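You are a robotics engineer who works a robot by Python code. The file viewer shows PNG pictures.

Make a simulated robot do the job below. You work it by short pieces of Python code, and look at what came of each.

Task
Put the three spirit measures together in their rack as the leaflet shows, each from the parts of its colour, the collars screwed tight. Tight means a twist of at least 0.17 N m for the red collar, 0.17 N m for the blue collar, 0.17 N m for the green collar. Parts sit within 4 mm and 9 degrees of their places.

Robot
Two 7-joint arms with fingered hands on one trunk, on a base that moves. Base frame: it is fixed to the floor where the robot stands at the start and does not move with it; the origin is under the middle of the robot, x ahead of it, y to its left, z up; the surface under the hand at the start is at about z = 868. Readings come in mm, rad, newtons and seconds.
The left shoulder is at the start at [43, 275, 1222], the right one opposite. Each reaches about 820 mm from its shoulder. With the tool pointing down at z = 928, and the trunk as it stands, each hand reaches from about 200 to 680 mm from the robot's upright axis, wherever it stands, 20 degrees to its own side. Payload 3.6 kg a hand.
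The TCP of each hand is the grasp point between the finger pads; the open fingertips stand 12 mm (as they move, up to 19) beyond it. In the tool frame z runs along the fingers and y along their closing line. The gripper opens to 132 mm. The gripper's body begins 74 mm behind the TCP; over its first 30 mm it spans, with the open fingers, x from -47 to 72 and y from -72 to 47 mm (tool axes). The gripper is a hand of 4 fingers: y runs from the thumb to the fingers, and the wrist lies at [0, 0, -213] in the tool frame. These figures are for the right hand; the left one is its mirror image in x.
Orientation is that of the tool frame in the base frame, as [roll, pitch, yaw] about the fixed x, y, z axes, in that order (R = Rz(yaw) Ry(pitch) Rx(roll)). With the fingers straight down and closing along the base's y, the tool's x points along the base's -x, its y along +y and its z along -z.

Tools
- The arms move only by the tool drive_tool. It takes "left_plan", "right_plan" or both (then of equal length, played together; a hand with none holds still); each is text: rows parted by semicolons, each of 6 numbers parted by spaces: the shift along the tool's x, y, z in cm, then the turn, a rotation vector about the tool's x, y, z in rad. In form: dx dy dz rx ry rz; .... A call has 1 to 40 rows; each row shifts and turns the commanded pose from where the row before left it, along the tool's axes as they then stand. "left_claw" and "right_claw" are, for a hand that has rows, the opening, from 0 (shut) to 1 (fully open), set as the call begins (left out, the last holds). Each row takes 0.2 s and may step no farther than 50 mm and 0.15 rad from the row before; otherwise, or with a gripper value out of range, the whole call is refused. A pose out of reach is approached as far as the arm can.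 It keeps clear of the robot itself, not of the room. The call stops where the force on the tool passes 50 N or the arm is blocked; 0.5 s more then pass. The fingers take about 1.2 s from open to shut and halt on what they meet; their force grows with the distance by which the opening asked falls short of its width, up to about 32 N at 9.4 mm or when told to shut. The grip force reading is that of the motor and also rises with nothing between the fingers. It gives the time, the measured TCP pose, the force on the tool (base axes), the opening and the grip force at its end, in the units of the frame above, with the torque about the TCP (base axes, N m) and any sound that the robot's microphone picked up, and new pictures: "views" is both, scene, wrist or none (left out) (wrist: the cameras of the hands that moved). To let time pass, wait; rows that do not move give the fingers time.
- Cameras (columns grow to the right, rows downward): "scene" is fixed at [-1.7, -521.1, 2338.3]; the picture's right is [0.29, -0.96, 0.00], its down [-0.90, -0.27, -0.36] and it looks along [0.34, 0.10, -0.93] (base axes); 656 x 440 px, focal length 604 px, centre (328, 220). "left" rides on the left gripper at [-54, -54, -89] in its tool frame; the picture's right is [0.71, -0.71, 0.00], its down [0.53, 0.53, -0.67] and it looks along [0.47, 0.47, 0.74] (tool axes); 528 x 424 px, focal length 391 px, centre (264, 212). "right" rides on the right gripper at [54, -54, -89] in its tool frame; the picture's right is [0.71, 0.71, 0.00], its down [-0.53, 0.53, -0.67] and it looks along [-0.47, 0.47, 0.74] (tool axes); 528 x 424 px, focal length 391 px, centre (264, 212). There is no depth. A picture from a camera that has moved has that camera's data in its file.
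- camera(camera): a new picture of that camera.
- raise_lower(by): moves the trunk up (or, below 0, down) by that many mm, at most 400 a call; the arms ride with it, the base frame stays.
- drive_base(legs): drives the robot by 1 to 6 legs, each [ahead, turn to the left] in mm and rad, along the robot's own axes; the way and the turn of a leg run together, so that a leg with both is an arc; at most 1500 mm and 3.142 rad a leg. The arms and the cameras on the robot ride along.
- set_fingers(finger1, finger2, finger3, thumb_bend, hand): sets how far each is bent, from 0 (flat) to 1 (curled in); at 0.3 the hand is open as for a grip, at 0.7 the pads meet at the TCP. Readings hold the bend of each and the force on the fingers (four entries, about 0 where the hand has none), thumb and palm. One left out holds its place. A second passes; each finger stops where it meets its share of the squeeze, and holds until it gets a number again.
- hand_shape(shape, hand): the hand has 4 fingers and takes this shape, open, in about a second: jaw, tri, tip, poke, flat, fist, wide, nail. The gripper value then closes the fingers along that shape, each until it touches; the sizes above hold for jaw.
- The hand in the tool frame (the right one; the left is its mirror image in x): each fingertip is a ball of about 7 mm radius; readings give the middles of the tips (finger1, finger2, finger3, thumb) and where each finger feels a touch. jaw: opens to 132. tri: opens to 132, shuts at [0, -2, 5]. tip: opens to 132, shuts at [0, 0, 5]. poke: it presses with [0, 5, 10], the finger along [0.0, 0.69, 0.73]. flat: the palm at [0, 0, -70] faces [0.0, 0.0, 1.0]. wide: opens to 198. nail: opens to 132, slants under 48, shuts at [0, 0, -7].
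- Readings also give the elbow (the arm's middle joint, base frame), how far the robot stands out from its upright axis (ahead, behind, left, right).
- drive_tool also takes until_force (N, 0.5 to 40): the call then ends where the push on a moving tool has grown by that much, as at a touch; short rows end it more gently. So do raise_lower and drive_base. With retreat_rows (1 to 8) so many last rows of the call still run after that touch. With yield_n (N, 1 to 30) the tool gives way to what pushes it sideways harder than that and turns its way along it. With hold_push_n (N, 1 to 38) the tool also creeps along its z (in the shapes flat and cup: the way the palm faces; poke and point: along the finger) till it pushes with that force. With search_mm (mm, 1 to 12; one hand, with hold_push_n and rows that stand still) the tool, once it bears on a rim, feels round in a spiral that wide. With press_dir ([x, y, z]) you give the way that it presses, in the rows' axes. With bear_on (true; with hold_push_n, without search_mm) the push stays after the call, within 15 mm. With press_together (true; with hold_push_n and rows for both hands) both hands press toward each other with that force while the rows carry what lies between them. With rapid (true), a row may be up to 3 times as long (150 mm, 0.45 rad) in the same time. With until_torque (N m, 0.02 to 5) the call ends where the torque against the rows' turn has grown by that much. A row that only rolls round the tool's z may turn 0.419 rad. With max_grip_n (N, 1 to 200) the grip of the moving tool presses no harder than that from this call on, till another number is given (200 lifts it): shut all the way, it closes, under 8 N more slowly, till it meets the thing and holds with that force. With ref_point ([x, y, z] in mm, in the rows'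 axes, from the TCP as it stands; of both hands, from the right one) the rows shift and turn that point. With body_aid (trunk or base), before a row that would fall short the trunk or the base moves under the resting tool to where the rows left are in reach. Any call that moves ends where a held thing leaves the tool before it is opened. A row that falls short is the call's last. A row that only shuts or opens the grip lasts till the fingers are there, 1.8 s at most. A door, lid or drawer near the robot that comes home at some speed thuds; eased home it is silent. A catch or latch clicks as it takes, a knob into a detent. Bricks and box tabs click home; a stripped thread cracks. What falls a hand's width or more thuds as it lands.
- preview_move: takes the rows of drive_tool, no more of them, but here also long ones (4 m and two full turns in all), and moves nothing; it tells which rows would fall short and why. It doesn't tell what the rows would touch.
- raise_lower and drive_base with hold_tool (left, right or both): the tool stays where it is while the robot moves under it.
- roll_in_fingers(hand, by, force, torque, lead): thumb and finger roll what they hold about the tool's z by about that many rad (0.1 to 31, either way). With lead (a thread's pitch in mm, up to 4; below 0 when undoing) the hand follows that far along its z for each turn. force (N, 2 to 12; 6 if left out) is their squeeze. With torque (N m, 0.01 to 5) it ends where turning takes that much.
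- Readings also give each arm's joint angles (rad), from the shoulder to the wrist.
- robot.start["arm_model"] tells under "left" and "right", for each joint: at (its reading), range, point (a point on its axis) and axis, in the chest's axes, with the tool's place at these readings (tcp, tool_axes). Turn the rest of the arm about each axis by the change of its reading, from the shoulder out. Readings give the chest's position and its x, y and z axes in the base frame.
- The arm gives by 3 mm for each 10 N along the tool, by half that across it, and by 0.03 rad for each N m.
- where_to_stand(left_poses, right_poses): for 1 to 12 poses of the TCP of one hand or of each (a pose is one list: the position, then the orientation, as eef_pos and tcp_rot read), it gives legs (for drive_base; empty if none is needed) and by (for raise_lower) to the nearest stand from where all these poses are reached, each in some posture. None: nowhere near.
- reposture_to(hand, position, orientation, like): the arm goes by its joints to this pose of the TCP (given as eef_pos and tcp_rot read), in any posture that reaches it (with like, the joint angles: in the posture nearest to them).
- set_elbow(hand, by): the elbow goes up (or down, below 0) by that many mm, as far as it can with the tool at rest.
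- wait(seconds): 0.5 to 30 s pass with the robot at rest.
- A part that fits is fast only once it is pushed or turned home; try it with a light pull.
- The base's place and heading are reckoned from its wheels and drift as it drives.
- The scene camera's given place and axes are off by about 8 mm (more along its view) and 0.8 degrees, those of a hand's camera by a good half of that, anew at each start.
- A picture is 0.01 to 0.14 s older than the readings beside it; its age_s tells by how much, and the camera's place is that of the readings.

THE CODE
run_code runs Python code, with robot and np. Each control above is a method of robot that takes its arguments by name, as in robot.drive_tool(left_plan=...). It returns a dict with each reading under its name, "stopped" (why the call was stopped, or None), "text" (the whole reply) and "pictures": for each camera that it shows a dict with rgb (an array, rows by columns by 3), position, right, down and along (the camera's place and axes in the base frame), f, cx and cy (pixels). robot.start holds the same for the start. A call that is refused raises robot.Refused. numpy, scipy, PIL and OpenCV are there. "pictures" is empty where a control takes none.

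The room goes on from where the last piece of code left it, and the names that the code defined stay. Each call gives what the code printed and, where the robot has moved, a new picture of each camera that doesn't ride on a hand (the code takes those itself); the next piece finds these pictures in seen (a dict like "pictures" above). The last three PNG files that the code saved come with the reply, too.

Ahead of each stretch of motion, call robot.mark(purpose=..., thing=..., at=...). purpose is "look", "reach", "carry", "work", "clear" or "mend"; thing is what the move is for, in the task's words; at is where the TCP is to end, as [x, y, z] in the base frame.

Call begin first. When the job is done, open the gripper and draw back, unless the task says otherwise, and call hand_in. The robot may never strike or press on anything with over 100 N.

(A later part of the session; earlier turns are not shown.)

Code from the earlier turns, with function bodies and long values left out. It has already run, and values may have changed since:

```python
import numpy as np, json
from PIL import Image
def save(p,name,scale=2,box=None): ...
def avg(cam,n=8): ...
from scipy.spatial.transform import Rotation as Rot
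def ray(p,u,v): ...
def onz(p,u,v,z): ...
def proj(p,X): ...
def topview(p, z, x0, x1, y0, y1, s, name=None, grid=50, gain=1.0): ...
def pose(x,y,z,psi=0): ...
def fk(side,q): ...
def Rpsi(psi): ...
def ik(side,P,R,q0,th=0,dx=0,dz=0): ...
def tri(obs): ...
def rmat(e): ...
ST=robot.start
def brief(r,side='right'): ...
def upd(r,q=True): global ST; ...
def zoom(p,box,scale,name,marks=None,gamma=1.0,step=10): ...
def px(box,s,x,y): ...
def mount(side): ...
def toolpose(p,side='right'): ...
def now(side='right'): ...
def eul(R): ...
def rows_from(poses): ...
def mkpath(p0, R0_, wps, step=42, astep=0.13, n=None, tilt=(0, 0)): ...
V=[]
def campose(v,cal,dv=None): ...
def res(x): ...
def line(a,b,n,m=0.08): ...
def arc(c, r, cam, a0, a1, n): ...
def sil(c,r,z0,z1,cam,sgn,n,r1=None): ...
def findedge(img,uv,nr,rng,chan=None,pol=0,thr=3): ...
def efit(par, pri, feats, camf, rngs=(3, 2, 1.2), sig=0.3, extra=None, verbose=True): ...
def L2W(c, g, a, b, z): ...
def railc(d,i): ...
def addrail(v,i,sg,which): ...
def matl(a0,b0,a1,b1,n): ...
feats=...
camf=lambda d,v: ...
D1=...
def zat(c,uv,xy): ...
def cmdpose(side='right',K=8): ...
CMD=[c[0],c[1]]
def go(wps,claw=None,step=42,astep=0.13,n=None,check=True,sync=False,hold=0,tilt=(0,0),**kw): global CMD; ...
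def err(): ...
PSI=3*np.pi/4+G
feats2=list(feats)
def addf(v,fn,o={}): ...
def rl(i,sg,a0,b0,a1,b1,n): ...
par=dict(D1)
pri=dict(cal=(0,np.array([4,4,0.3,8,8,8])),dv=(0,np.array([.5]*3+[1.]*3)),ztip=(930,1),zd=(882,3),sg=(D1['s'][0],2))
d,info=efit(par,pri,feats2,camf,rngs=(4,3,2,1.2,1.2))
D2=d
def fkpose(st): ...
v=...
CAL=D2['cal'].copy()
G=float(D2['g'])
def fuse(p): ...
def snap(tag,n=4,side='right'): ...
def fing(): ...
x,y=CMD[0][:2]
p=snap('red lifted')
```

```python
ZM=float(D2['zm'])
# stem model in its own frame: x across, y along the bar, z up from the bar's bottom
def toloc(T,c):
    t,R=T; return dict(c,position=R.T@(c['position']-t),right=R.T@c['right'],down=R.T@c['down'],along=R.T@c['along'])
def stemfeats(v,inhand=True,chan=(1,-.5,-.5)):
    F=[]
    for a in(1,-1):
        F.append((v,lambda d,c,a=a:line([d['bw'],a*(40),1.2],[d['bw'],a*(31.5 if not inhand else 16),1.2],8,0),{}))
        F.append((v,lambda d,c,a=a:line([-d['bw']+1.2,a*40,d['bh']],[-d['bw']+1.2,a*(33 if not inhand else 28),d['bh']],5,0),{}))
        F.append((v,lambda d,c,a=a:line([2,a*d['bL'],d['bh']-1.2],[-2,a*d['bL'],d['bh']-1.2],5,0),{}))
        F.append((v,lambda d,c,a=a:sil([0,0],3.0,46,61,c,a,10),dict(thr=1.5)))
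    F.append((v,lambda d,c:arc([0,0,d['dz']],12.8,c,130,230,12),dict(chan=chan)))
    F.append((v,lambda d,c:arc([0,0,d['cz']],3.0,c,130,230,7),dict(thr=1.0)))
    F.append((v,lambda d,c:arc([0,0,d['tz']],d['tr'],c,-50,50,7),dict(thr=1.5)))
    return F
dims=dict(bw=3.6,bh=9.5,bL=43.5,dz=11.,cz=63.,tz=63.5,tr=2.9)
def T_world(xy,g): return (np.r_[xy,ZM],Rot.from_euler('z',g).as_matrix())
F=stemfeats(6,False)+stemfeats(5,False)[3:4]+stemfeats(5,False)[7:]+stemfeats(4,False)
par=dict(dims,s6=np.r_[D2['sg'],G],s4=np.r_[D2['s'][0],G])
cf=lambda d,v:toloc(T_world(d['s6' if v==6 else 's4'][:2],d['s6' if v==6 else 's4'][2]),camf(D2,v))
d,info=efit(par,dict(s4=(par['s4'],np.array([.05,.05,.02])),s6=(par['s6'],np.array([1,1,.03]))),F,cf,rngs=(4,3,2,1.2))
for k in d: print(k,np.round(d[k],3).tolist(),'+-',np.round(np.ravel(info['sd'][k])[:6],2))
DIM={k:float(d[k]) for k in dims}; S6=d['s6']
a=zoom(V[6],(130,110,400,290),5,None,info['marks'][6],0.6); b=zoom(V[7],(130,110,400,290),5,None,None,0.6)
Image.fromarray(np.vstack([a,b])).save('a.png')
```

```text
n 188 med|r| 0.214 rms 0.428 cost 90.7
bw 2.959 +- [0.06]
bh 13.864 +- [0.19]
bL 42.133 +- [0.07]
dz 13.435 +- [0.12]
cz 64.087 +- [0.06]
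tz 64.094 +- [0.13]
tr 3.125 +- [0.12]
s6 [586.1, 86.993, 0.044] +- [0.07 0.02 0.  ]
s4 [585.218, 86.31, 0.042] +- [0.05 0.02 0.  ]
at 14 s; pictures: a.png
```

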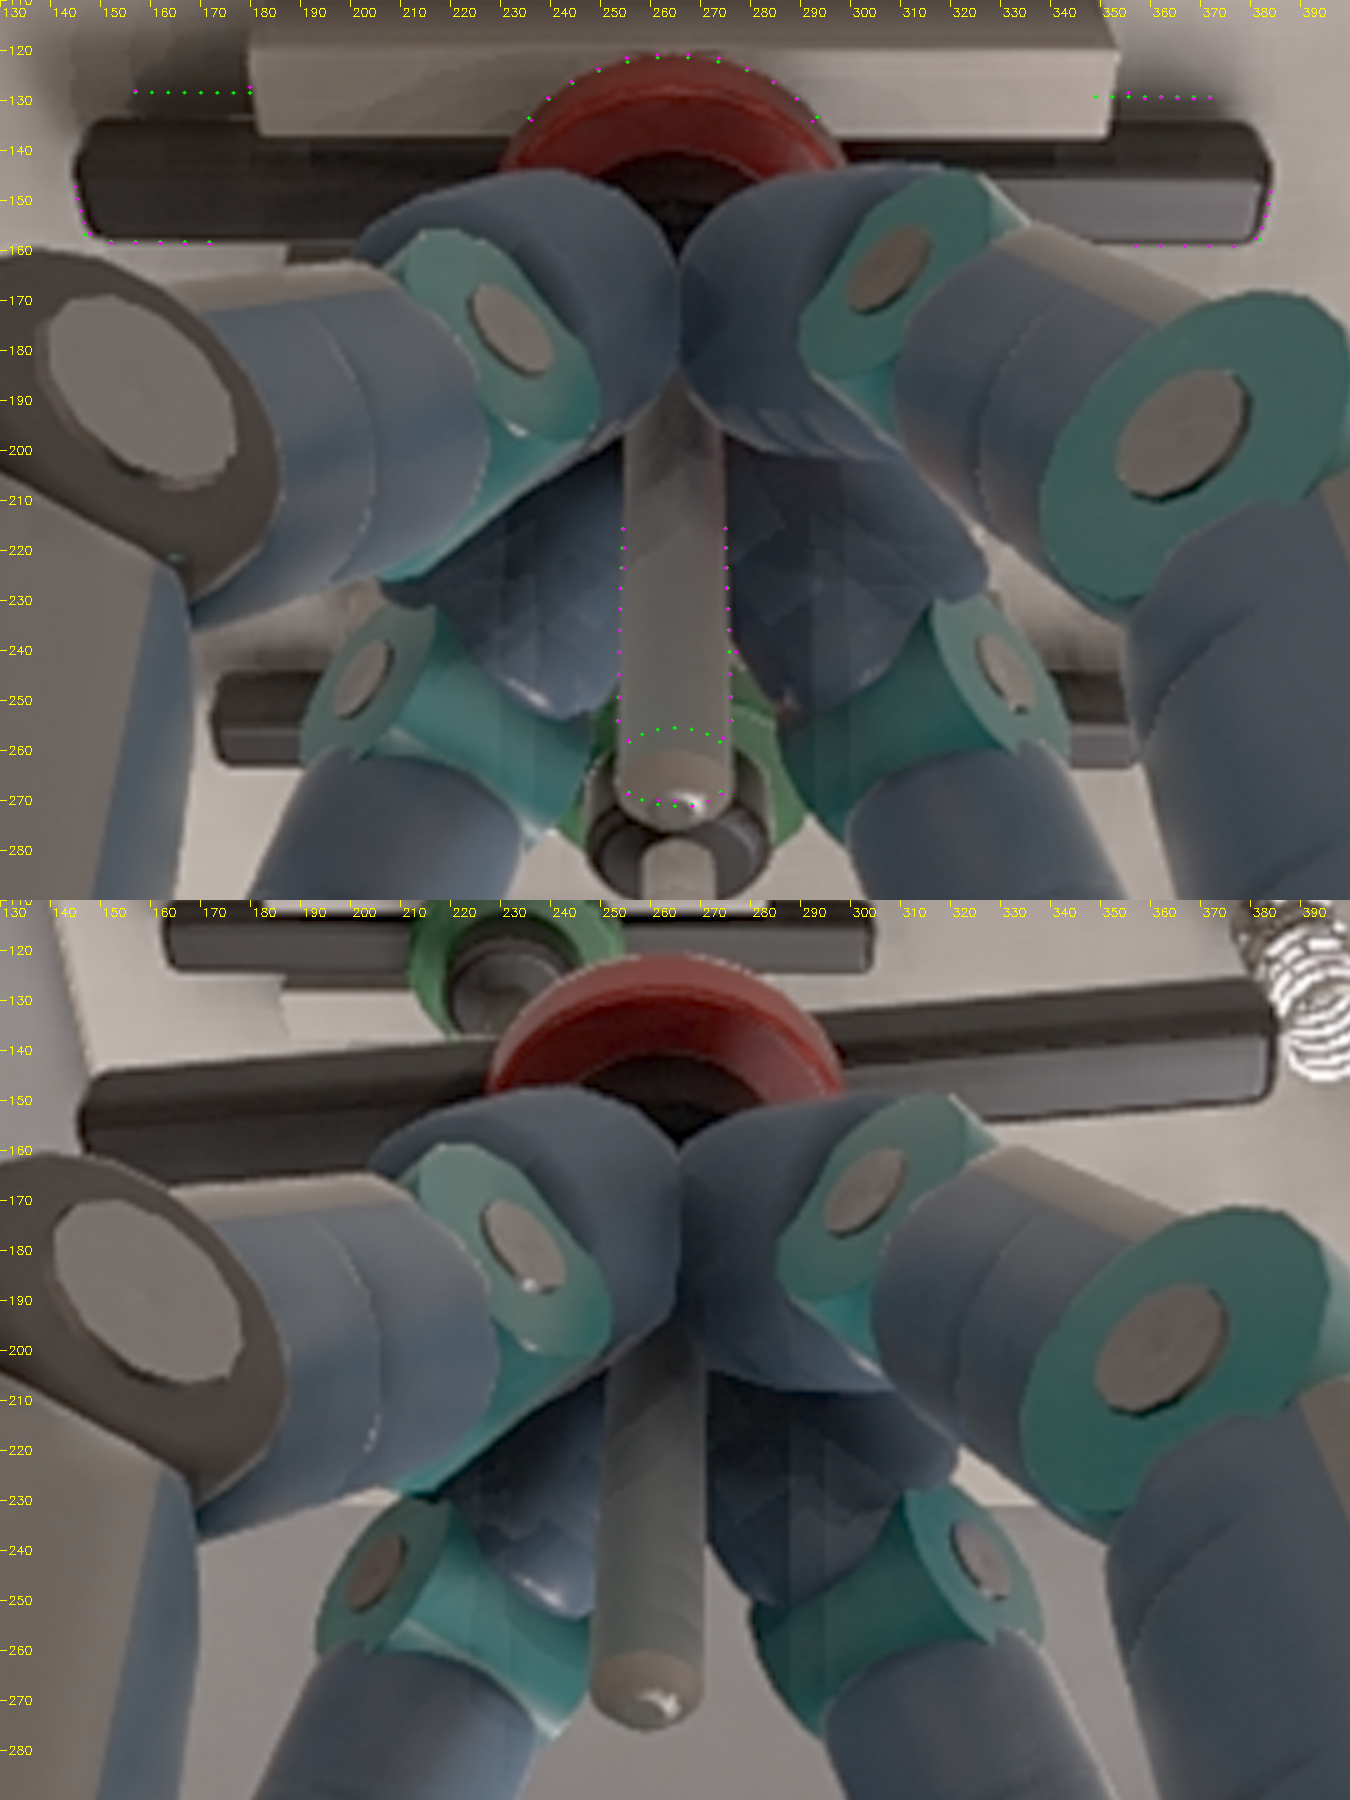

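```python
from scipy.spatial import ConvexHull
def boxverts(w,L,z0,z1,ch):
    P=[]
    for sx in(1,-1):
        for sy in(1,-1):
            for z,sz in((z0,1),(z1,-1)):
                P+=[[sx*w,sy*(L-ch),z+sz*ch],[sx*(w-ch),sy*L,z+sz*ch],[sx*(w-ch),sy*(L-ch),z]]
    return np.array(P)
def hullfeats(v,vf,d0,c0,keep,o={},dens=3):
    P=vf(d0); uv=proj(c0,P); h=ConvexHull(uv).vertices; F=[]
    for i,j in zip(h,np.roll(h,-1)):
        L=np.linalg.norm(uv[i]-uv[j])
        if L<3: continue
        t=np.linspace(0,1,max(2,int(L/dens))+2)[1:-1]; Q=P[i]+(P[j]-P[i])*t[:,None]; t=t[keep(Q)]
        if len(t)==0: continue
        def fn(d,c,i=i,j=j,t=t):
            P=vf(d); Q=P[i]+(P[j]-P[i])*t[:,None]; return Q,Q+(P[j]-P[i])*0.001
        F.append((v,fn,o))
    return F
barv=lambda d:boxverts(d['bw'],d['bL'],d['b0'],d['bh'],1.0)
dims=dict(bw=3.5,bL=42.3,b0=5.,bh=13.,dz=13.4,cz=66.,tz=66.,tr=3.)
def spf(v,chan=(1,-.5,-.5)):
    F=[(v,lambda d,c,a=a:sil([0,0],3.0,47,63,c,a,10),dict(thr=1.5)) for a in(1,-1)]
    F.append((v,lambda d,c:arc([0,0,d['dz']],12.8,c,130,230,12),dict(chan=chan)))
    F.append((v,lambda d,c:arc([0,0,d['cz']],3.0,c,130,230,7),dict(thr=1.0)))
    F.append((v,lambda d,c:arc([0,0,d['tz']],d['tr'],c,-50,50,7),dict(thr=1.5)))
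    return F
par=dict(dims,s6=np.r_[585.5,87,G],s4=np.r_[D2['s'][0],G])
F=spf(6)+spf(5)+spf(4)+spf(3)
for v in(2,3,4,6): F+=hullfeats(v,barv,par,cf(par,v),lambda Q:np.abs(Q[:,1])>33,dens=2.5)
d,info=efit(par,dict(s4=(par['s4'],np.array([.05,.05,.02])),s6=(par['s6'],np.array([1,1,.03]))),F,cf,rngs=(3,2,2,1.2))
for k in d: print(k,np.round(d[k],3).tolist(),'+-',np.round(np.ravel(info['sd'][k])[:6],2))
DIM={k:float(d[k]) for k in dims}; S6=d['s6']
a=zoom(V[6],(130,110,400,290),5,None,info['marks'][6],0.6); b=zoom(V[3],(110,20,290,140),7.5,None,info['marks'][3],0.6)
Image.fromarray(np.vstack([a,b])).save('a.png')
```

```text
n 296 med|r| 0.125 rms 0.296 cost 80.0
bw 3.72 +- [0.03]
bL 43.556 +- [0.03]
b0 2.237 +- [0.1]
bh 9.699 +- [0.08]
dz 13.665 +- [0.08]
cz 64.153 +- [0.04]
tz 66.165 +- [0.13]
tr 1.815 +- [0.11]
s6 [584.497, 86.917, 0.046] +- [0.04 0.02 0.  ]
s4 [585.255, 86.296, 0.046] +- [0.03 0.01 0.  ]
at 14 s; pictures: a.png
```

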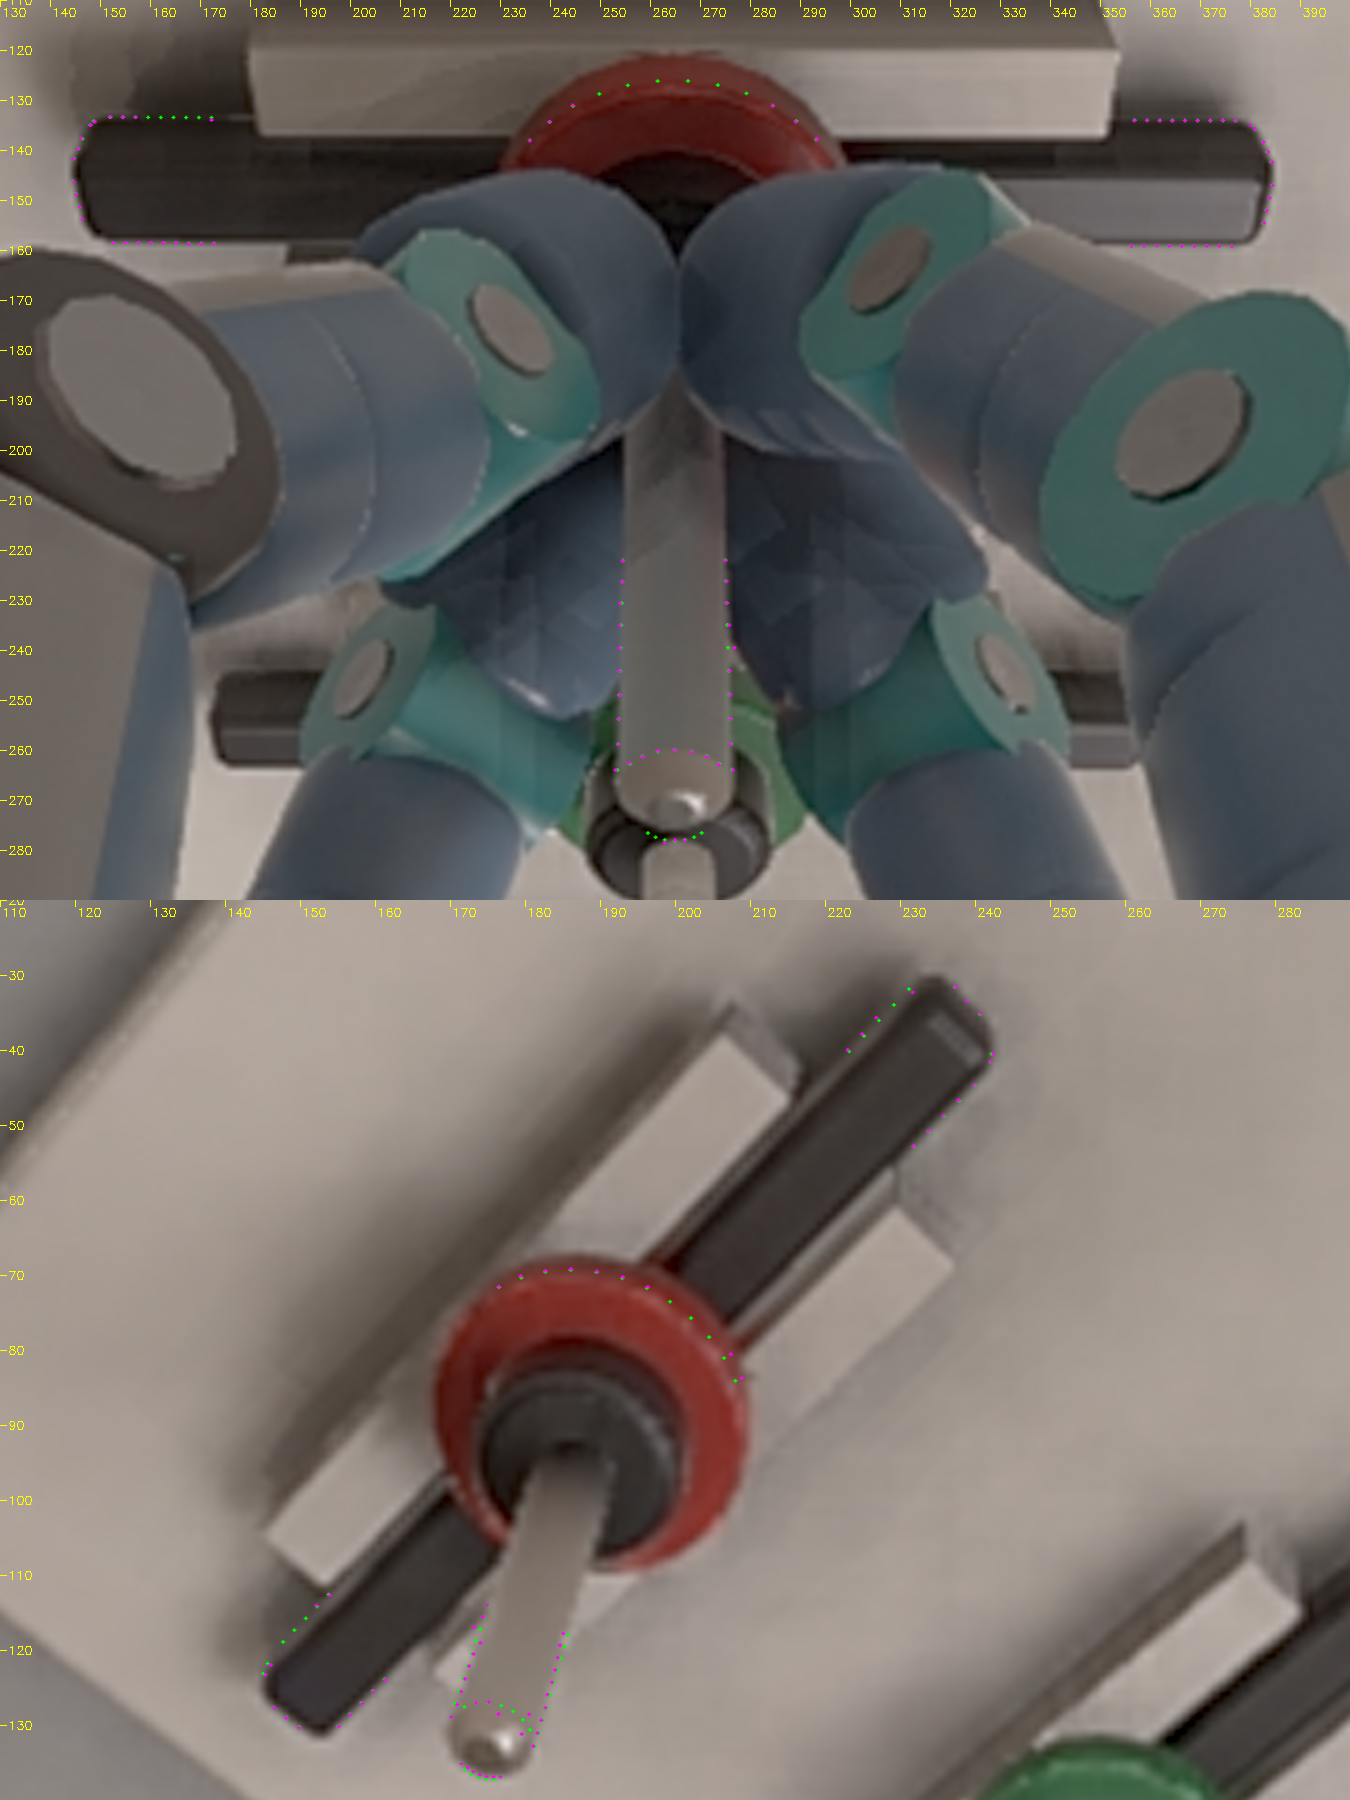

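```python
def toolcam(v,cal=None):
    return campose(dict(v,tp=np.zeros(3),tR=np.eye(3)),CAL if cal is None else cal)
RS0=Rpsi(3*np.pi/4).T   # stem axes in the tool frame at the nominal grip
def stem_in_hand(vi,init,touch=None,chan=(1,-.5,-.5),show='a.png',rngs=(5,3,2,1.2,1.2)):
    v=V[vi]; tc=toolcam(v)
    Tt=lambda d:(d['t'],RS0@Rot.from_rotvec(d['r']).as_matrix())
    cf=lambda d,_:toloc(Tt(d),tc)
    par=dict(t=np.array(init[:3],float),r=np.array(init[3:],float))
    bv=lambda d:barv(DIM)
    F=[(0,lambda d,c,a=a:sil([0,0],3.0,47,63,c,a,10),dict(thr=1.5)) for a in(1,-1)]
    F.append((0,lambda d,c:arc([0,0,64.15],3.0,c,130,230,7),dict(thr=1.0)))
    F.append((0,lambda d,c:arc([0,0,64.3],3.0,c,-60,60,7),dict(thr=1.5)))
    F+=hullfeats(0,bv,par,cf(par,0),lambda Q:(np.abs(Q[:,1])>32)|((Q[:,0]>0)&(np.abs(Q[:,1])>16)),dens=2.5)
    def ex(d,cams):
        if touch is None: return np.zeros(1)
        t,R=Tt(d); s=(touch[2]-t[2])/R[2,2]; return ((t+R[:,2]*s)[:2]-touch[:2])/0.6
    d,info=efit(par,dict(t=(par['t'],3),r=(par['r'],.15)),F,cf,rngs=rngs,extra=ex)
    print('t',d['t'].round(2),info['sd']['t'].round(2),'r',d['r'].round(4),info['sd']['r'].round(4))
    t,R=Tt(d); print('axis at z=5',(t+R[:,2]*(5-t[2])/R[2,2]).round(2))
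    if show: zoom(v,(130,110,400,290),4,show,info['marks'][0],0.6)
    return Tt(d)
T6=stem_in_hand(6,[0.3,-0.8,42,0,0,-0.005],show=None)
T7=stem_in_hand(7,[0.3,-1,42,-0.03,0,0.08],touch=np.array([0.1,-2.3,5]))
```

```text
n 98 med|r| 0.084 rms 0.254 cost 18.9
t [ 0.1  -0.84 41.61] [0.04 0.04 0.08] r [-0.0018 -0.0042 -0.0062] [0.0005 0.0011 0.0006]
axis at z=5 [-0.06 -0.78  5.  ]
n 131 med|r| 0.109 rms 0.207 cost 21.8
t [ 0.08 -1.32 40.31] [0.04 0.04 0.08] r [-0.0187  0.0126  0.0993] [0.0006 0.001  0.0005]
axis at z=5 [-0.11 -2.09  5.  ]
at 14 s; pictures: a.png
```

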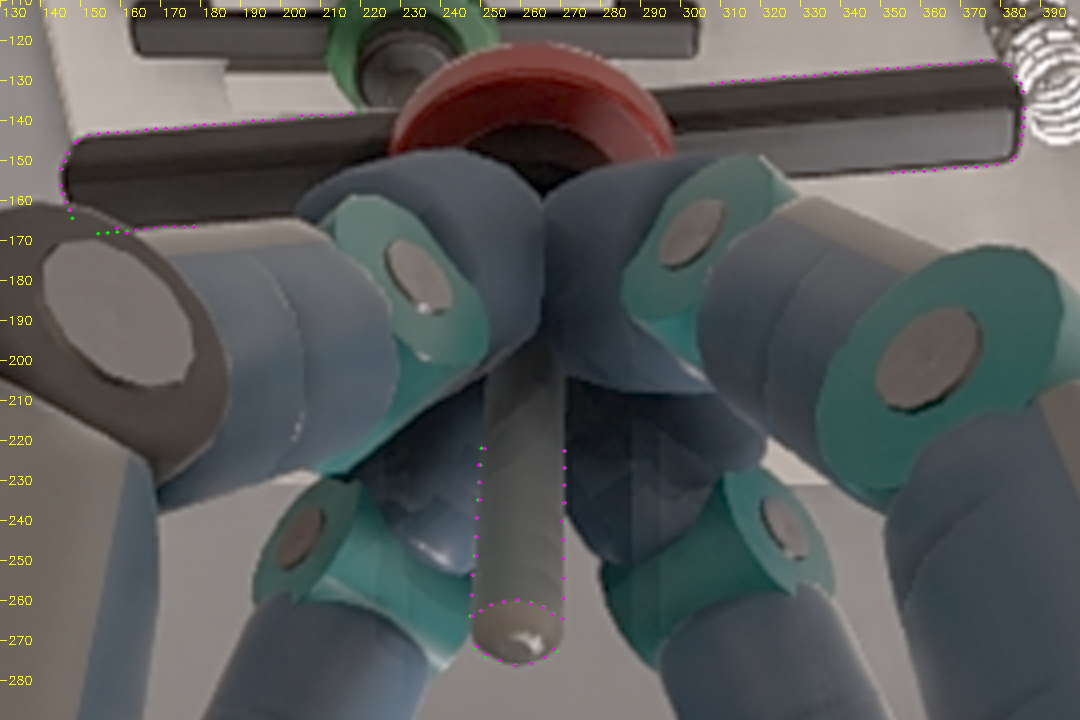

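```python
robot.mark(purpose='carry',thing='red stem',at=[348,-118,905])
r=upd(robot.drive_base(legs=[[0,-0.12]])); print(r['robot x, y, heading'],r['chest position']); CMD=None
p=snap('after turn back'); save(p,'a.png',2)
CMD=list(cmdpose()[:2]); print(CMD[0],eul(CMD[1]))
go([(470,-50,1003,PSI-0.1),(380,-115,1000,PSI-0.1)],step=38); fing(); print(ST['right_joint angles'])
p=snap('red slot 1'); save(p,'b.png',2.5)
```

```text
t 15.2 stop None | pos [570.2, 1.7, 1000.7] tilt [ 0.0016 -0.004 ] psi 2.2876 | F [0.2, 0.6, 0.0] T [0.0, 0.01, -0.02] w 4.0 gf 14.5
[-1.6, -10.6, 0.207] [4.9, -9.3, 1199.0]
view 8 after turn back tool [ 568.97    2.1  1001.31] [ 0.0025 -0.005   2.2872] err None
[ 569.86825983    2.2361782  1000.35241404] [ 0.00108704 -0.00372755  2.28834446]
t 17.1 stop None | pos [377.3, -114.8, 999.6] tilt [-0.0016 -0.002 ] psi 2.3016 | F [-0.5, 0.1, -1.1] T [0.02, -0.03, -0.02] w 3.6 gf 13.8
tips [[6.1, -0.3, 5.3], [-0.2, 4.8, 5.2], [-6.1, 0.2, 4.4], [0.0, -8.9, 3.7]] touch [[3.9, -1.8, 4.4], [-0.4, 0.7, 5.2], [-3.3, -1.0, 5.1], [0.3, -5.2, 4.3]] ff [13.0, 9.5, 13.1, 0.1, 14.1, 0.0]
[1.304, 1.002, -1.154, 2.231, -1.578, 1.583, 0.969]
view 9 red slot 1 tool [ 377.05 -115.61  998.86] [-0.0008 -0.0021  2.3025] err [-2.95 -0.61 -1.14]
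at 17 s; pictures: scene, a.png, b.png
```

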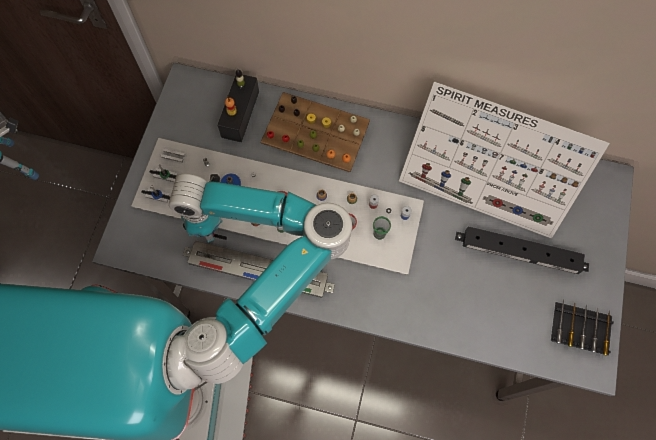

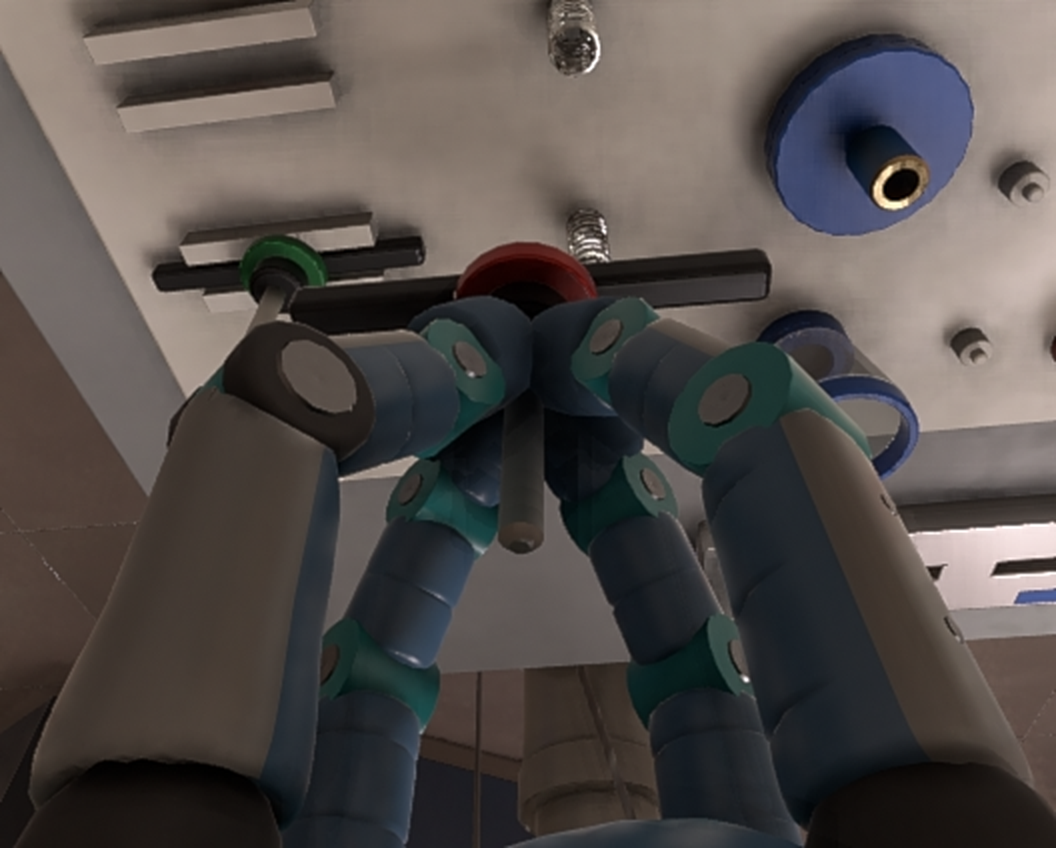

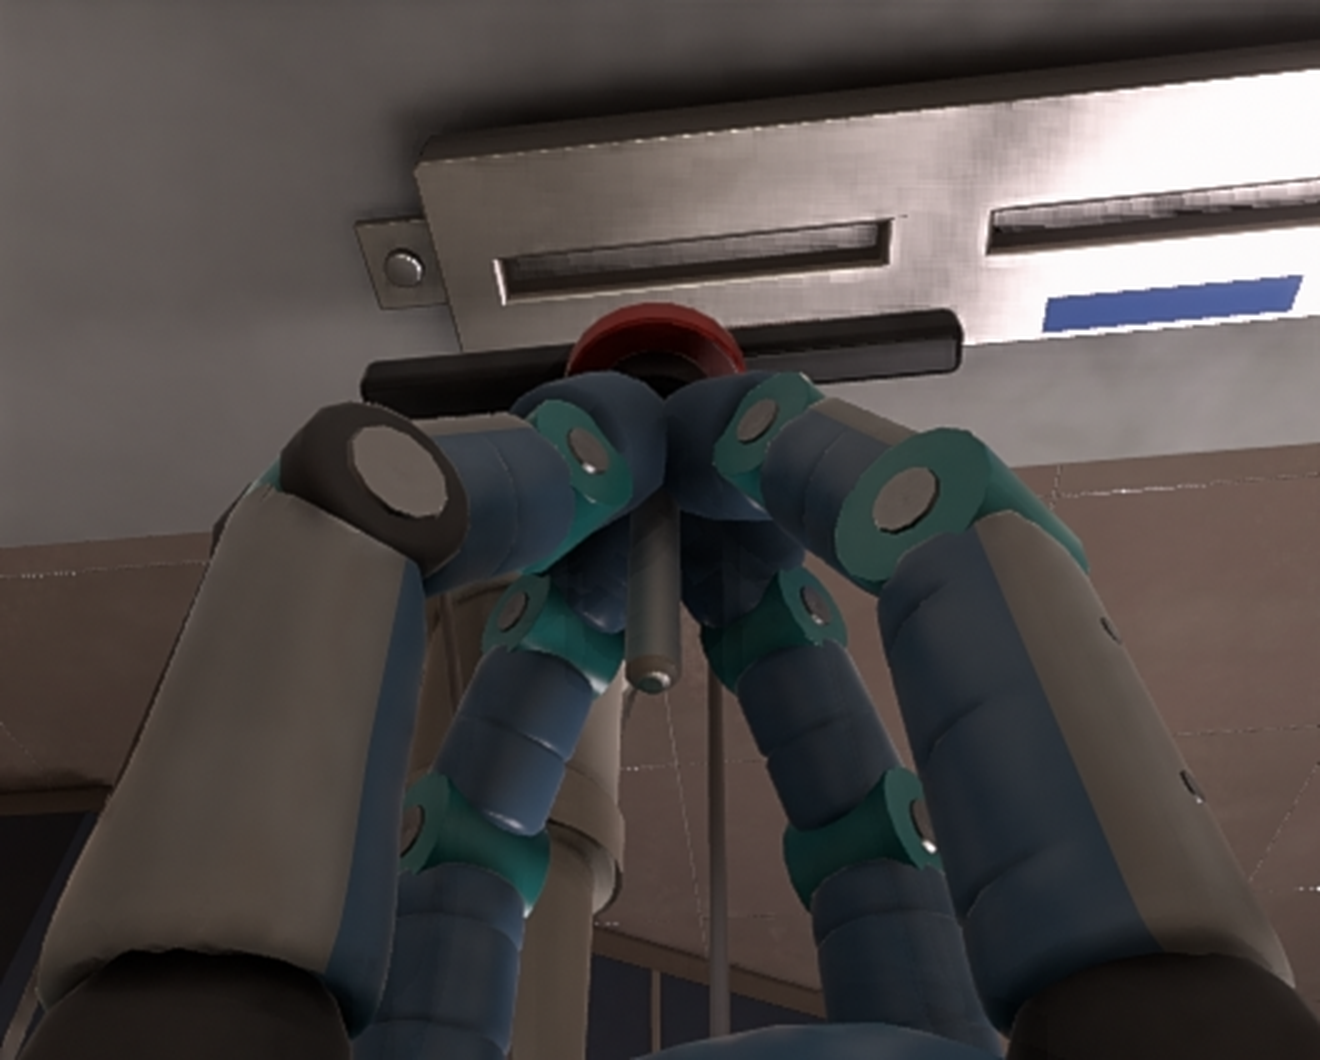

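```python
C=lambda i:campose(V[i],CAL)
a=zoom(V[9],(180,70,528,140),4.4,None,None,0.8); b=zoom(V[8],(440,240,528,330),6,None,None,0.8)
Image.fromarray(np.vstack([a,np.pad(b,((0,0),(0,a.shape[1]-b.shape[1]),(0,0)))])).save('a.png')
print(tri([(C(9),1046/2.5,299/2.5),(C(8),1020/2,592/2)]), tri([(C(9),1042/2.5,333/2.5),(C(8),1014/2,604/2)]))
for z in(868,874,880):
    print(z,[onz(C(9),u/2.5,v/2.5,z).round(1) for u,v in[(493,259),(894,217),(890,264),(501,306)]])
```

```text
(array([ 335.80461725, -205.90478904,  874.56333243]), [array([ 0.5, -0.3]), array([-0.4,  0.1])]) (array([ 326.19993559, -206.73582324,  874.3438516 ]), [array([ 0.2, -0.1]), array([-0.1,  0. ])])
868 [array([350.3, -72.8, 868. ]), array([ 355.5, -168.4,  868. ]), array([ 343.6, -168.6,  868. ]), array([337.7, -72.7, 868. ])]
874 [array([353.2, -74.1, 874. ]), array([ 358.2, -167.1,  874. ]), array([ 346.7, -167.3,  874. ]), array([340.9, -74. , 874. ])]
880 [array([356.1, -75.4, 880. ]), array([ 361. , -165.7,  880. ]), array([ 349.7, -165.9,  880. ]), array([344.2, -75.2, 880. ])]
at 17 s; pictures: a.png
```

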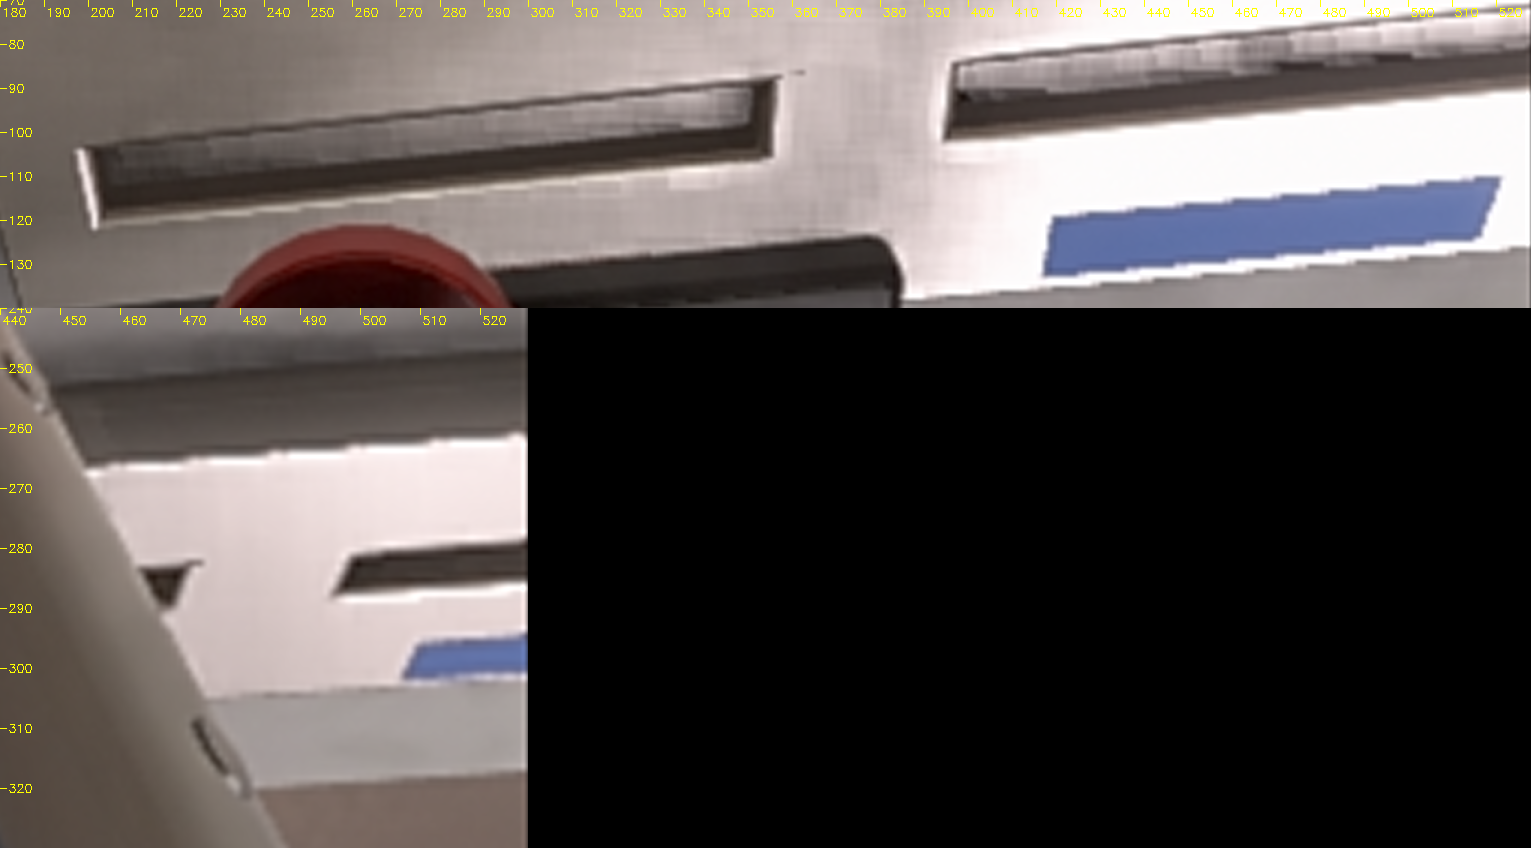

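```python
def tool_for(Tin,t,g):
    R=Rot.from_euler('z',g).as_matrix()@Tin[1].T; return np.array(t,float)-R@Tin[0],R
def goT(p,R,via=(),**kw):
    e=eul(R); return go([tuple(w) if len(w)==4 else (*w,e[2]) for w in via]+[(*p,e[2])],tilt=e[:2],**kw)
T9=stem_in_hand(9,[0.08,-1.3,40.3,-0.0187,0.0126,0.099],touch=np.array([0.1,-2.2,5]),show=None,rngs=(3,2,1.2))
p,R=tool_for(T9,[349.9,-120.6,888.5],0.052); print(p,eul(R))
goT(p+[1.5,0,0],R,via=[(p[0]+5,p[1]+1,960)],step=22)
v=snap('red slot 2'); save(v,'a.png',2.5)
```

```text
n 131 med|r| 0.124 rms 0.281 cost 34.8
t [ 0.01 -1.76 40.3 ] [0.03 0.04 0.08] r [-0.006  -0.0002  0.1052] [0.0006 0.0011 0.0006]
axis at z=5 [-0.15 -1.9   5.  ]
[ 348.58880453 -122.00912416  928.78968164] [-0.0038594  -0.00459085  2.30303898]
t 18.6 stop None | pos [350.0, -122.3, 928.3] tilt [ 0.0006 -0.002 ] psi 2.3016 | F [-0.1, -0.5, -0.2] T [-0.01, -0.02, 0.02] w 3.8 gf 13.4
view 10 red slot 2 tool [ 349.46 -121.37  928.85] [ 0.0007 -0.0024  2.3026] err [-0.63  0.63  0.06]
at 19 s; pictures: scene, a.png
```

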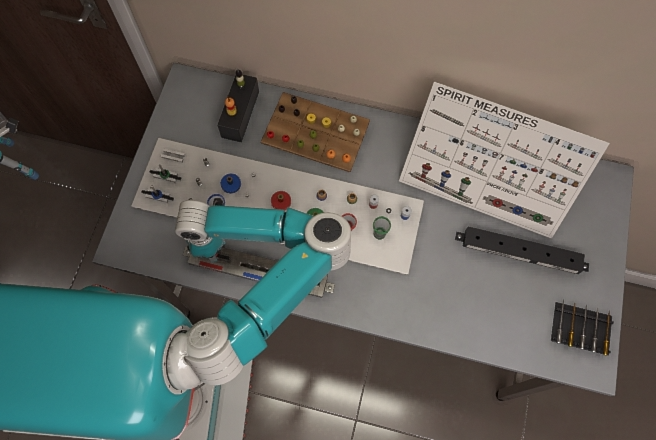

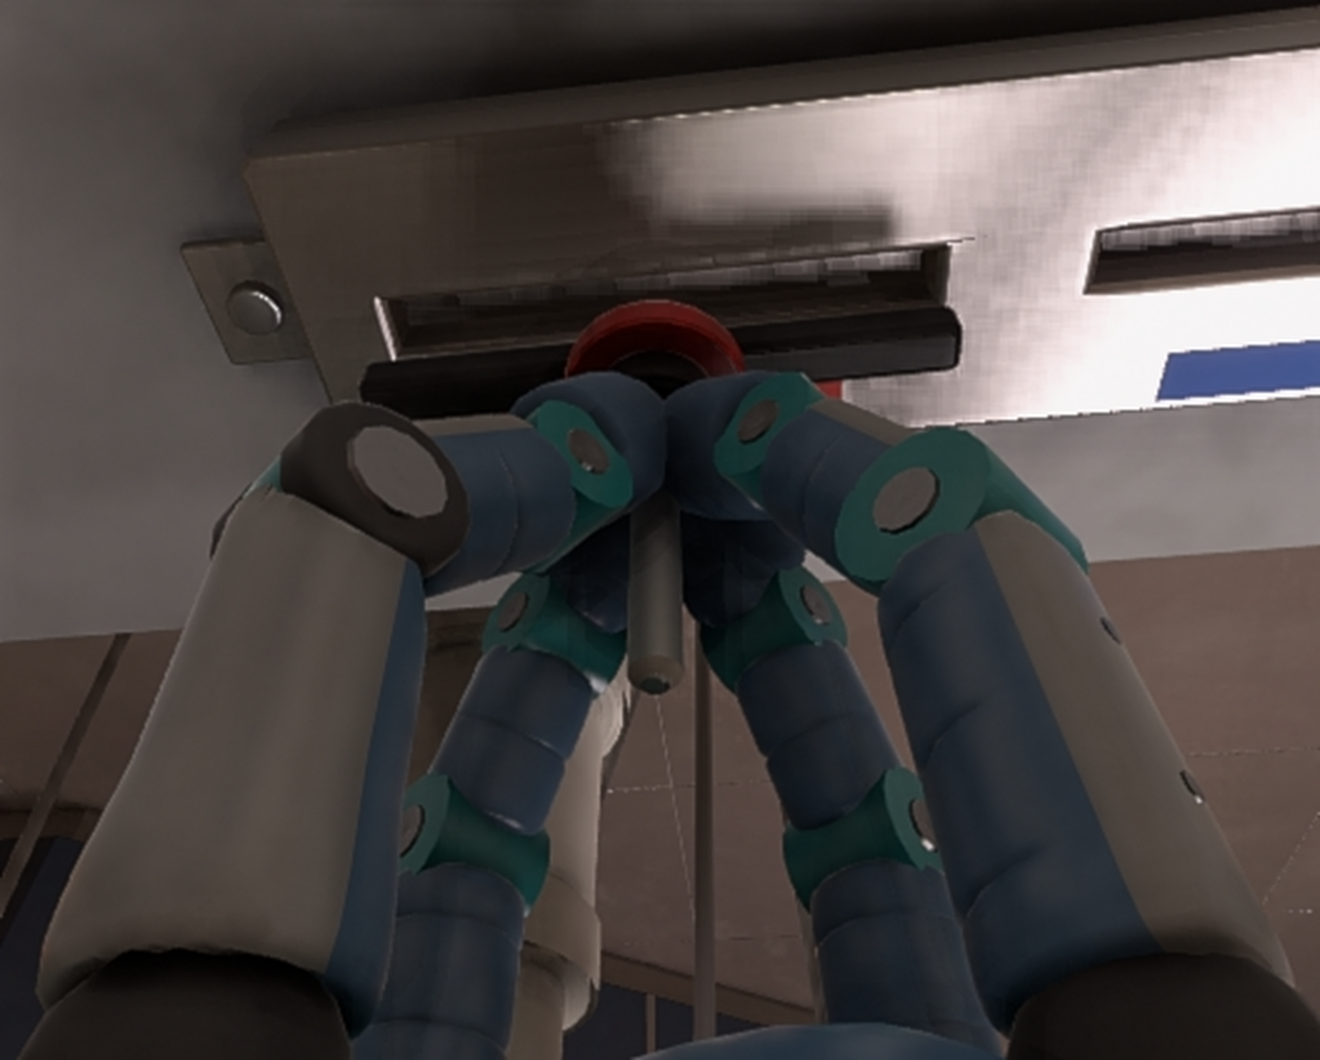

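```python
for z in(874.5,):
    for i,pts in((9,[(493,259),(894,217),(890,264),(501,306),(990,210),(986,253),(1046,299),(1302,275),(1291,311),(1042,333),(416,168),(462,350),(1320,70),(1320,317)]),(10,[(374,297),(952,240),(1097,229),(1085,294),(1169,353),(1157,400),(247,172),(330,400),(1320,49),(1320,394)])):
        print(i,[np.round(Rot.from_euler('z',-0.052).apply(onz(C(i),u/2.5,v/2.5,z)-[349.9,-120.6,0])[:2],1).tolist() for u,v in pts])
RK=dict(c=np.array([349.9,-120.6]),g=0.052,z=874.5,sl=46.6,sw=6.,P=116.,l0=29.,lb0=-20.,lb1=-29.5,eF=33.,eN=-34.,eL=60.)
def RW(d,a,b,dz=0): return L2W(d['c'],d['g'],a,b,d['z']+dz)
def rackfeats(v,slots=(),labels=(),F=None,N=None,L=None):
    out=[]
    for k,which in slots:
        if 'F' in which: out.append((v,lambda d,c,k=k:line(RW(d,-k*d['P']+d['sl'],d['sw']),RW(d,-k*d['P']-d['sl'],d['sw']),14),{}))
        if 'N' in which: out.append((v,lambda d,c,k=k:line(RW(d,-k*d['P']+d['sl'],-d['sw']),RW(d,-k*d['P']-d['sl'],-d['sw']),14),{}))
        if 'L' in which: out.append((v,lambda d,c,k=k:line(RW(d,-k*d['P']+d['sl'],d['sw']),RW(d,-k*d['P']+d['sl'],-d['sw']),5,.2),{}))
        if 'R' in which: out.append((v,lambda d,c,k=k:line(RW(d,-k*d['P']-d['sl'],d['sw']),RW(d,-k*d['P']-d['sl'],-d['sw']),5,.2),{}))
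    for k,which in labels:
        if 'F' in which: out.append((v,lambda d,c,k=k:line(RW(d,-k*d['P']+d['l0'],d['lb0']),RW(d,-k*d['P']-d['l0'],d['lb0']),14),{}))
        if 'N' in which: out.append((v,lambda d,c,k=k:line(RW(d,-k*d['P']+d['l0'],d['lb1']),RW(d,-k*d['P']-d['l0'],d['lb1']),14),{}))
        if 'L' in which: out.append((v,lambda d,c,k=k:line(RW(d,-k*d['P']+d['l0'],d['lb0']),RW(d,-k*d['P']+d['l0'],d['lb1']),5,.2),{}))
        if 'R' in which: out.append((v,lambda d,c,k=k:line(RW(d,-k*d['P']-d['l0'],d['lb0']),RW(d,-k*d['P']-d['l0'],d['lb1']),5,.2),{}))
    if F: out.append((v,lambda d,c:line(RW(d,F[0],d['eF']),RW(d,F[1],d['eF']),20,0),{}))
    if N: out.append((v,lambda d,c:line(RW(d,N[0],d['eN']),RW(d,N[1],d['eN']),12,0),{}))
    if L: out.append((v,lambda d,c:line(RW(d,d['eL'],L[0]),RW(d,d['eL'],L[1]),8,0),{}))
    return out
```

```text
9 [[6.0, 46.1], [6.1, -46.7], [-5.4, -46.4], [-6.3, 46.9], [5.4, -68.2], [-5.0, -68.5], [-18.7, -84.2], [-18.8, -143.5], [-28.5, -144.0], [-28.1, -84.6], [28.9, 58.2], [-17.3, 59.3], [28.5, -132.3], [-30.9, -151.5]]
10 [[6.4, 45.9], [6.2, -46.3], [5.6, -68.3], [-5.5, -68.4], [-18.4, -84.5], [-27.9, -84.7], [28.4, 58.4], [-12.1, 59.6], [28.8, -93.7], [-29.7, -112.7]]
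at 19 s; pictures: none, as the robot has not moved
```

```python
RK.update(P=114.6,sl=46.3,sw=5.9,l0=30.,lb0=-18.6,lb1=-28.2,eF=28.6,eN=-30.2,eL=59.2)
FR=rackfeats(9,[(0,'FNLR'),(1,'FNL')],[(1,'FNLR')],F=(50,-125),N=(-65,-145),L=(25,-12))+rackfeats(10,[(0,'FL'),(1,'FNL')],[(1,'FNL')],F=(-5,-90),N=(-45,-108),L=(25,-8))+rackfeats(8,[(1,'FNL')],[(1,'FNL')],F=(-40,-95),N=(-45,-100))
def camdv(d,v): return campose(V[v],d.get('cal',CAL),d['dv%d'%v])
def dvpar(vs,st=.45,sr=1.0): return {'dv%d'%v:np.zeros(6) for v in vs},{'dv%d'%v:(0,np.array([st]*3+[sr]*3)) for v in vs}
pa,pr_=dvpar((8,9,10))
d,info=efit({**RK,**pa},pr_,FR,camdv,rngs=(3,2,1.2,1.2))
for k in d: print(k,np.round(d[k],3).tolist(),'+-',np.round(np.ravel(info['sd'][k])[:6],2))
RK={k:d[k] for k in RK}; dv=d['dv10']
zoom(V[10],(80,10,528,180),3.4,'b.png',info['marks'][10],0.7)
T10=stem_in_hand(10,[0.0,-1.9,40.3,-0.003,-0.005,0.105],touch=np.array([0.1,-2.2,5]),show=None,rngs=(3,2,1.2))
def truepose(v,dv): return v['tp']+dv[:3],Rot.from_rotvec(dv[3:]/1000).as_matrix()@v['tR']
tp,tR=truepose(V[10],dv); print('stem',tp+tR@T10[0],Rot.from_matrix(tR@T10[1]).as_euler('xyz'),'slot',RK['c'],RK['g'],'err',tp-CMD[0])
```

```text
n 279 med|r| 0.138 rms 0.252 cost 63.3
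c [349.771, -120.586] +- [0.55 0.3 ]
g 0.044 +- [0.]
z 873.2 +- [0.7]
sl 46.521 +- [0.19]
sw 5.915 +- [0.03]
P 115.384 +- [0.46]
l0 29.966 +- [0.13]
lb0 -18.333 +- [0.09]
lb1 -28.14 +- [0.13]
eF 29.362 +- [0.12]
eN -29.626 +- [0.13]
eL 59.319 +- [0.24]
dv8 [-0.19, 0.175, -0.101, 0.334, -0.287, -0.091] +- [0.41 0.36 0.39 0.91 0.88 0.88]
dv9 [0.194, 0.003, 0.311, -0.304, 0.187, -0.073] +- [0.3  0.3  0.36 0.82 0.95 0.8 ]
dv10 [-0.004, -0.179, -0.209, -0.177, 0.058, -0.136] +- [0.33 0.3  0.3  0.89 0.95 0.8 ]
n 130 med|r| 0.131 rms 0.252 cost 29.4
t [-0.09 -1.83 40.5 ] [0.03 0.04 0.08] r [-0.0006 -0.0055  0.109 ] [0.0006 0.0012 0.0006]
axis at z=5 [-0.23 -1.7   5.  ]
stem [ 350.67450802 -120.21744464  888.13154365] [ 0.00042144 -0.00340505  0.05526869] slot [ 349.77066494 -120.58593169] 0.04374305246679062 err [-0.63093012  0.45610353 -0.15386283]
at 19 s; pictures: b.png
```

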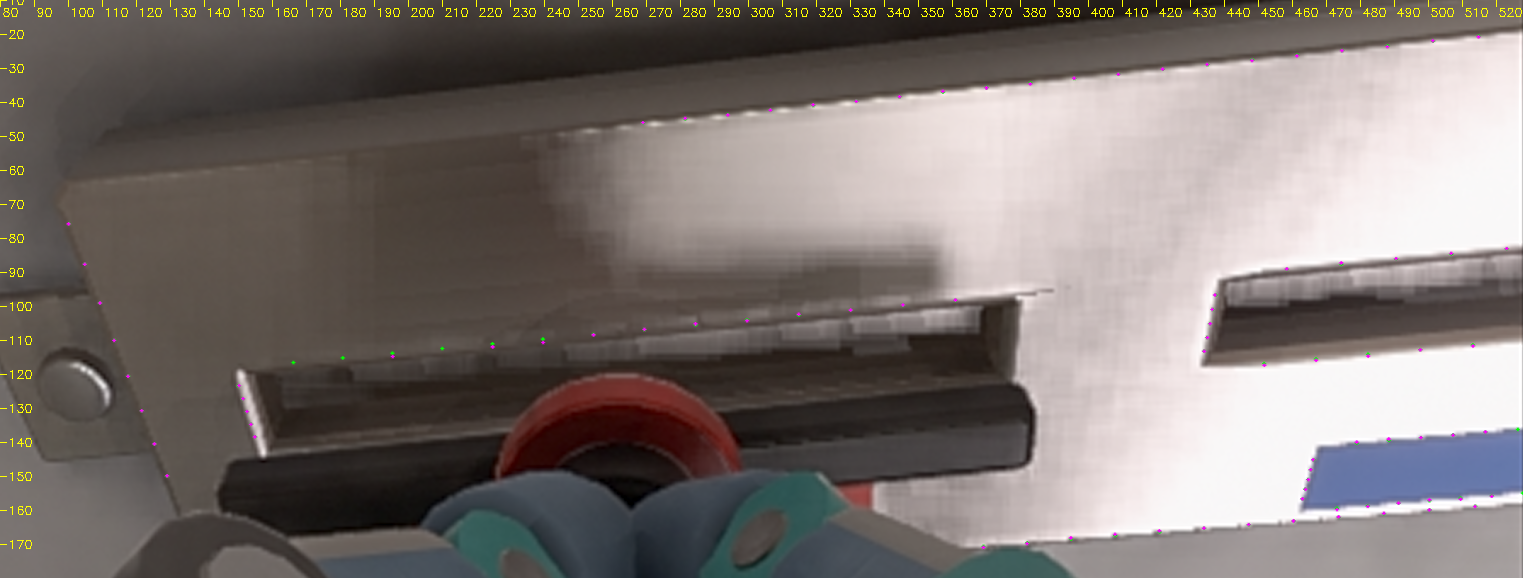

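```python
def rel(steps,dR=None,nR=1,**kw):
    # steps: list of base-frame shifts (mm); dR: base-frame rotation vector spread over the first nR rows
    global CMD
    if CMD is None: CMD=list(cmdpose()[:2])
    P=[(CMD[0].copy(),CMD[1].copy())]
    for k,s_ in enumerate(steps):
        R=P[-1][1]
        if dR is not None and k<nR: R=Rot.from_rotvec(np.array(dR)/nR).as_matrix()@R
        P.append((P[-1][0]+np.array(s_,float),R))
    claw=kw.pop('claw',None)
    if claw is not None: kw['right_claw']=claw
    r=upd(robot.drive_tool(right_plan=rows_from(P),**kw))
    CMD=list(P[-1]) if (r['stopped'] is None and not any(k in kw for k in('hold_push_n','until_torque','yield_n','until_force'))) else None
    for l in r['text'].split('\n'):
        k=l.split(':')[0]
        if not(k.startswith('left_') or k in KNOWN): print('  >',l)
    return r
KNOWN={'time_s','right_eef_pos','right_tcp_rot','right_ft_force','right_wrist_torque','right_width','right_gripper_force','right_shape','right_bend','right_finger forces','right_fingertips','right_touch','right_joint angles','right_elbow','trunk travel left (down, up)','robot x, y, heading','stands out','chest position','chest axes',"right joints allow a turn about the tool's z of","left joints allow a turn about the tool's z of"}
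rel([(-0.5,-0.2,-4),(-0.4,-0.2,-4),(0,0,-4)]+[(0,0,-2)]*3+[(0,0,-1.5)]*8,dR=(0,0,-0.011),nR=2,until_force=4)
fing(); v=snap('red in'); save(v,'a.png',2.5)
```

```text
t 21.9 stop stopped in row 14 (right hand): the force on the tool changed by as much as was asked; the commanded pose now lies on the row's line, as far along as the tool got | pos [349.0, -122.1, 903.3] tilt [-0.0046 -0.009 ] psi 2.2946 | F [0.5, -0.7, 3.2] T [-0.03, 0.05, -0.03] w 3.5 gf 14.2
  > stopped in row 14 (right hand): the force on the tool changed by as much as was asked; the commanded pose now lies on the row's line, as far along as the tool got
tips [[6.1, -0.3, 5.3], [-0.2, 4.8, 5.2], [-6.1, 0.2, 4.4], [0.0, -7.3, 3.8]] touch [[2.6, -1.5, 5.4], [0.3, 1.9, 5.0], [-3.0, -1.2, 5.0], [0.4, -5.3, 3.4]] ff [13.7, 9.1, 13.7, 0.1, 15.8, 0.1]
view 11 red in tool [ 349.18 -121.51  903.24] [-0.0032 -0.0098  2.2941] err None
at 22 s; pictures: scene, a.png
```

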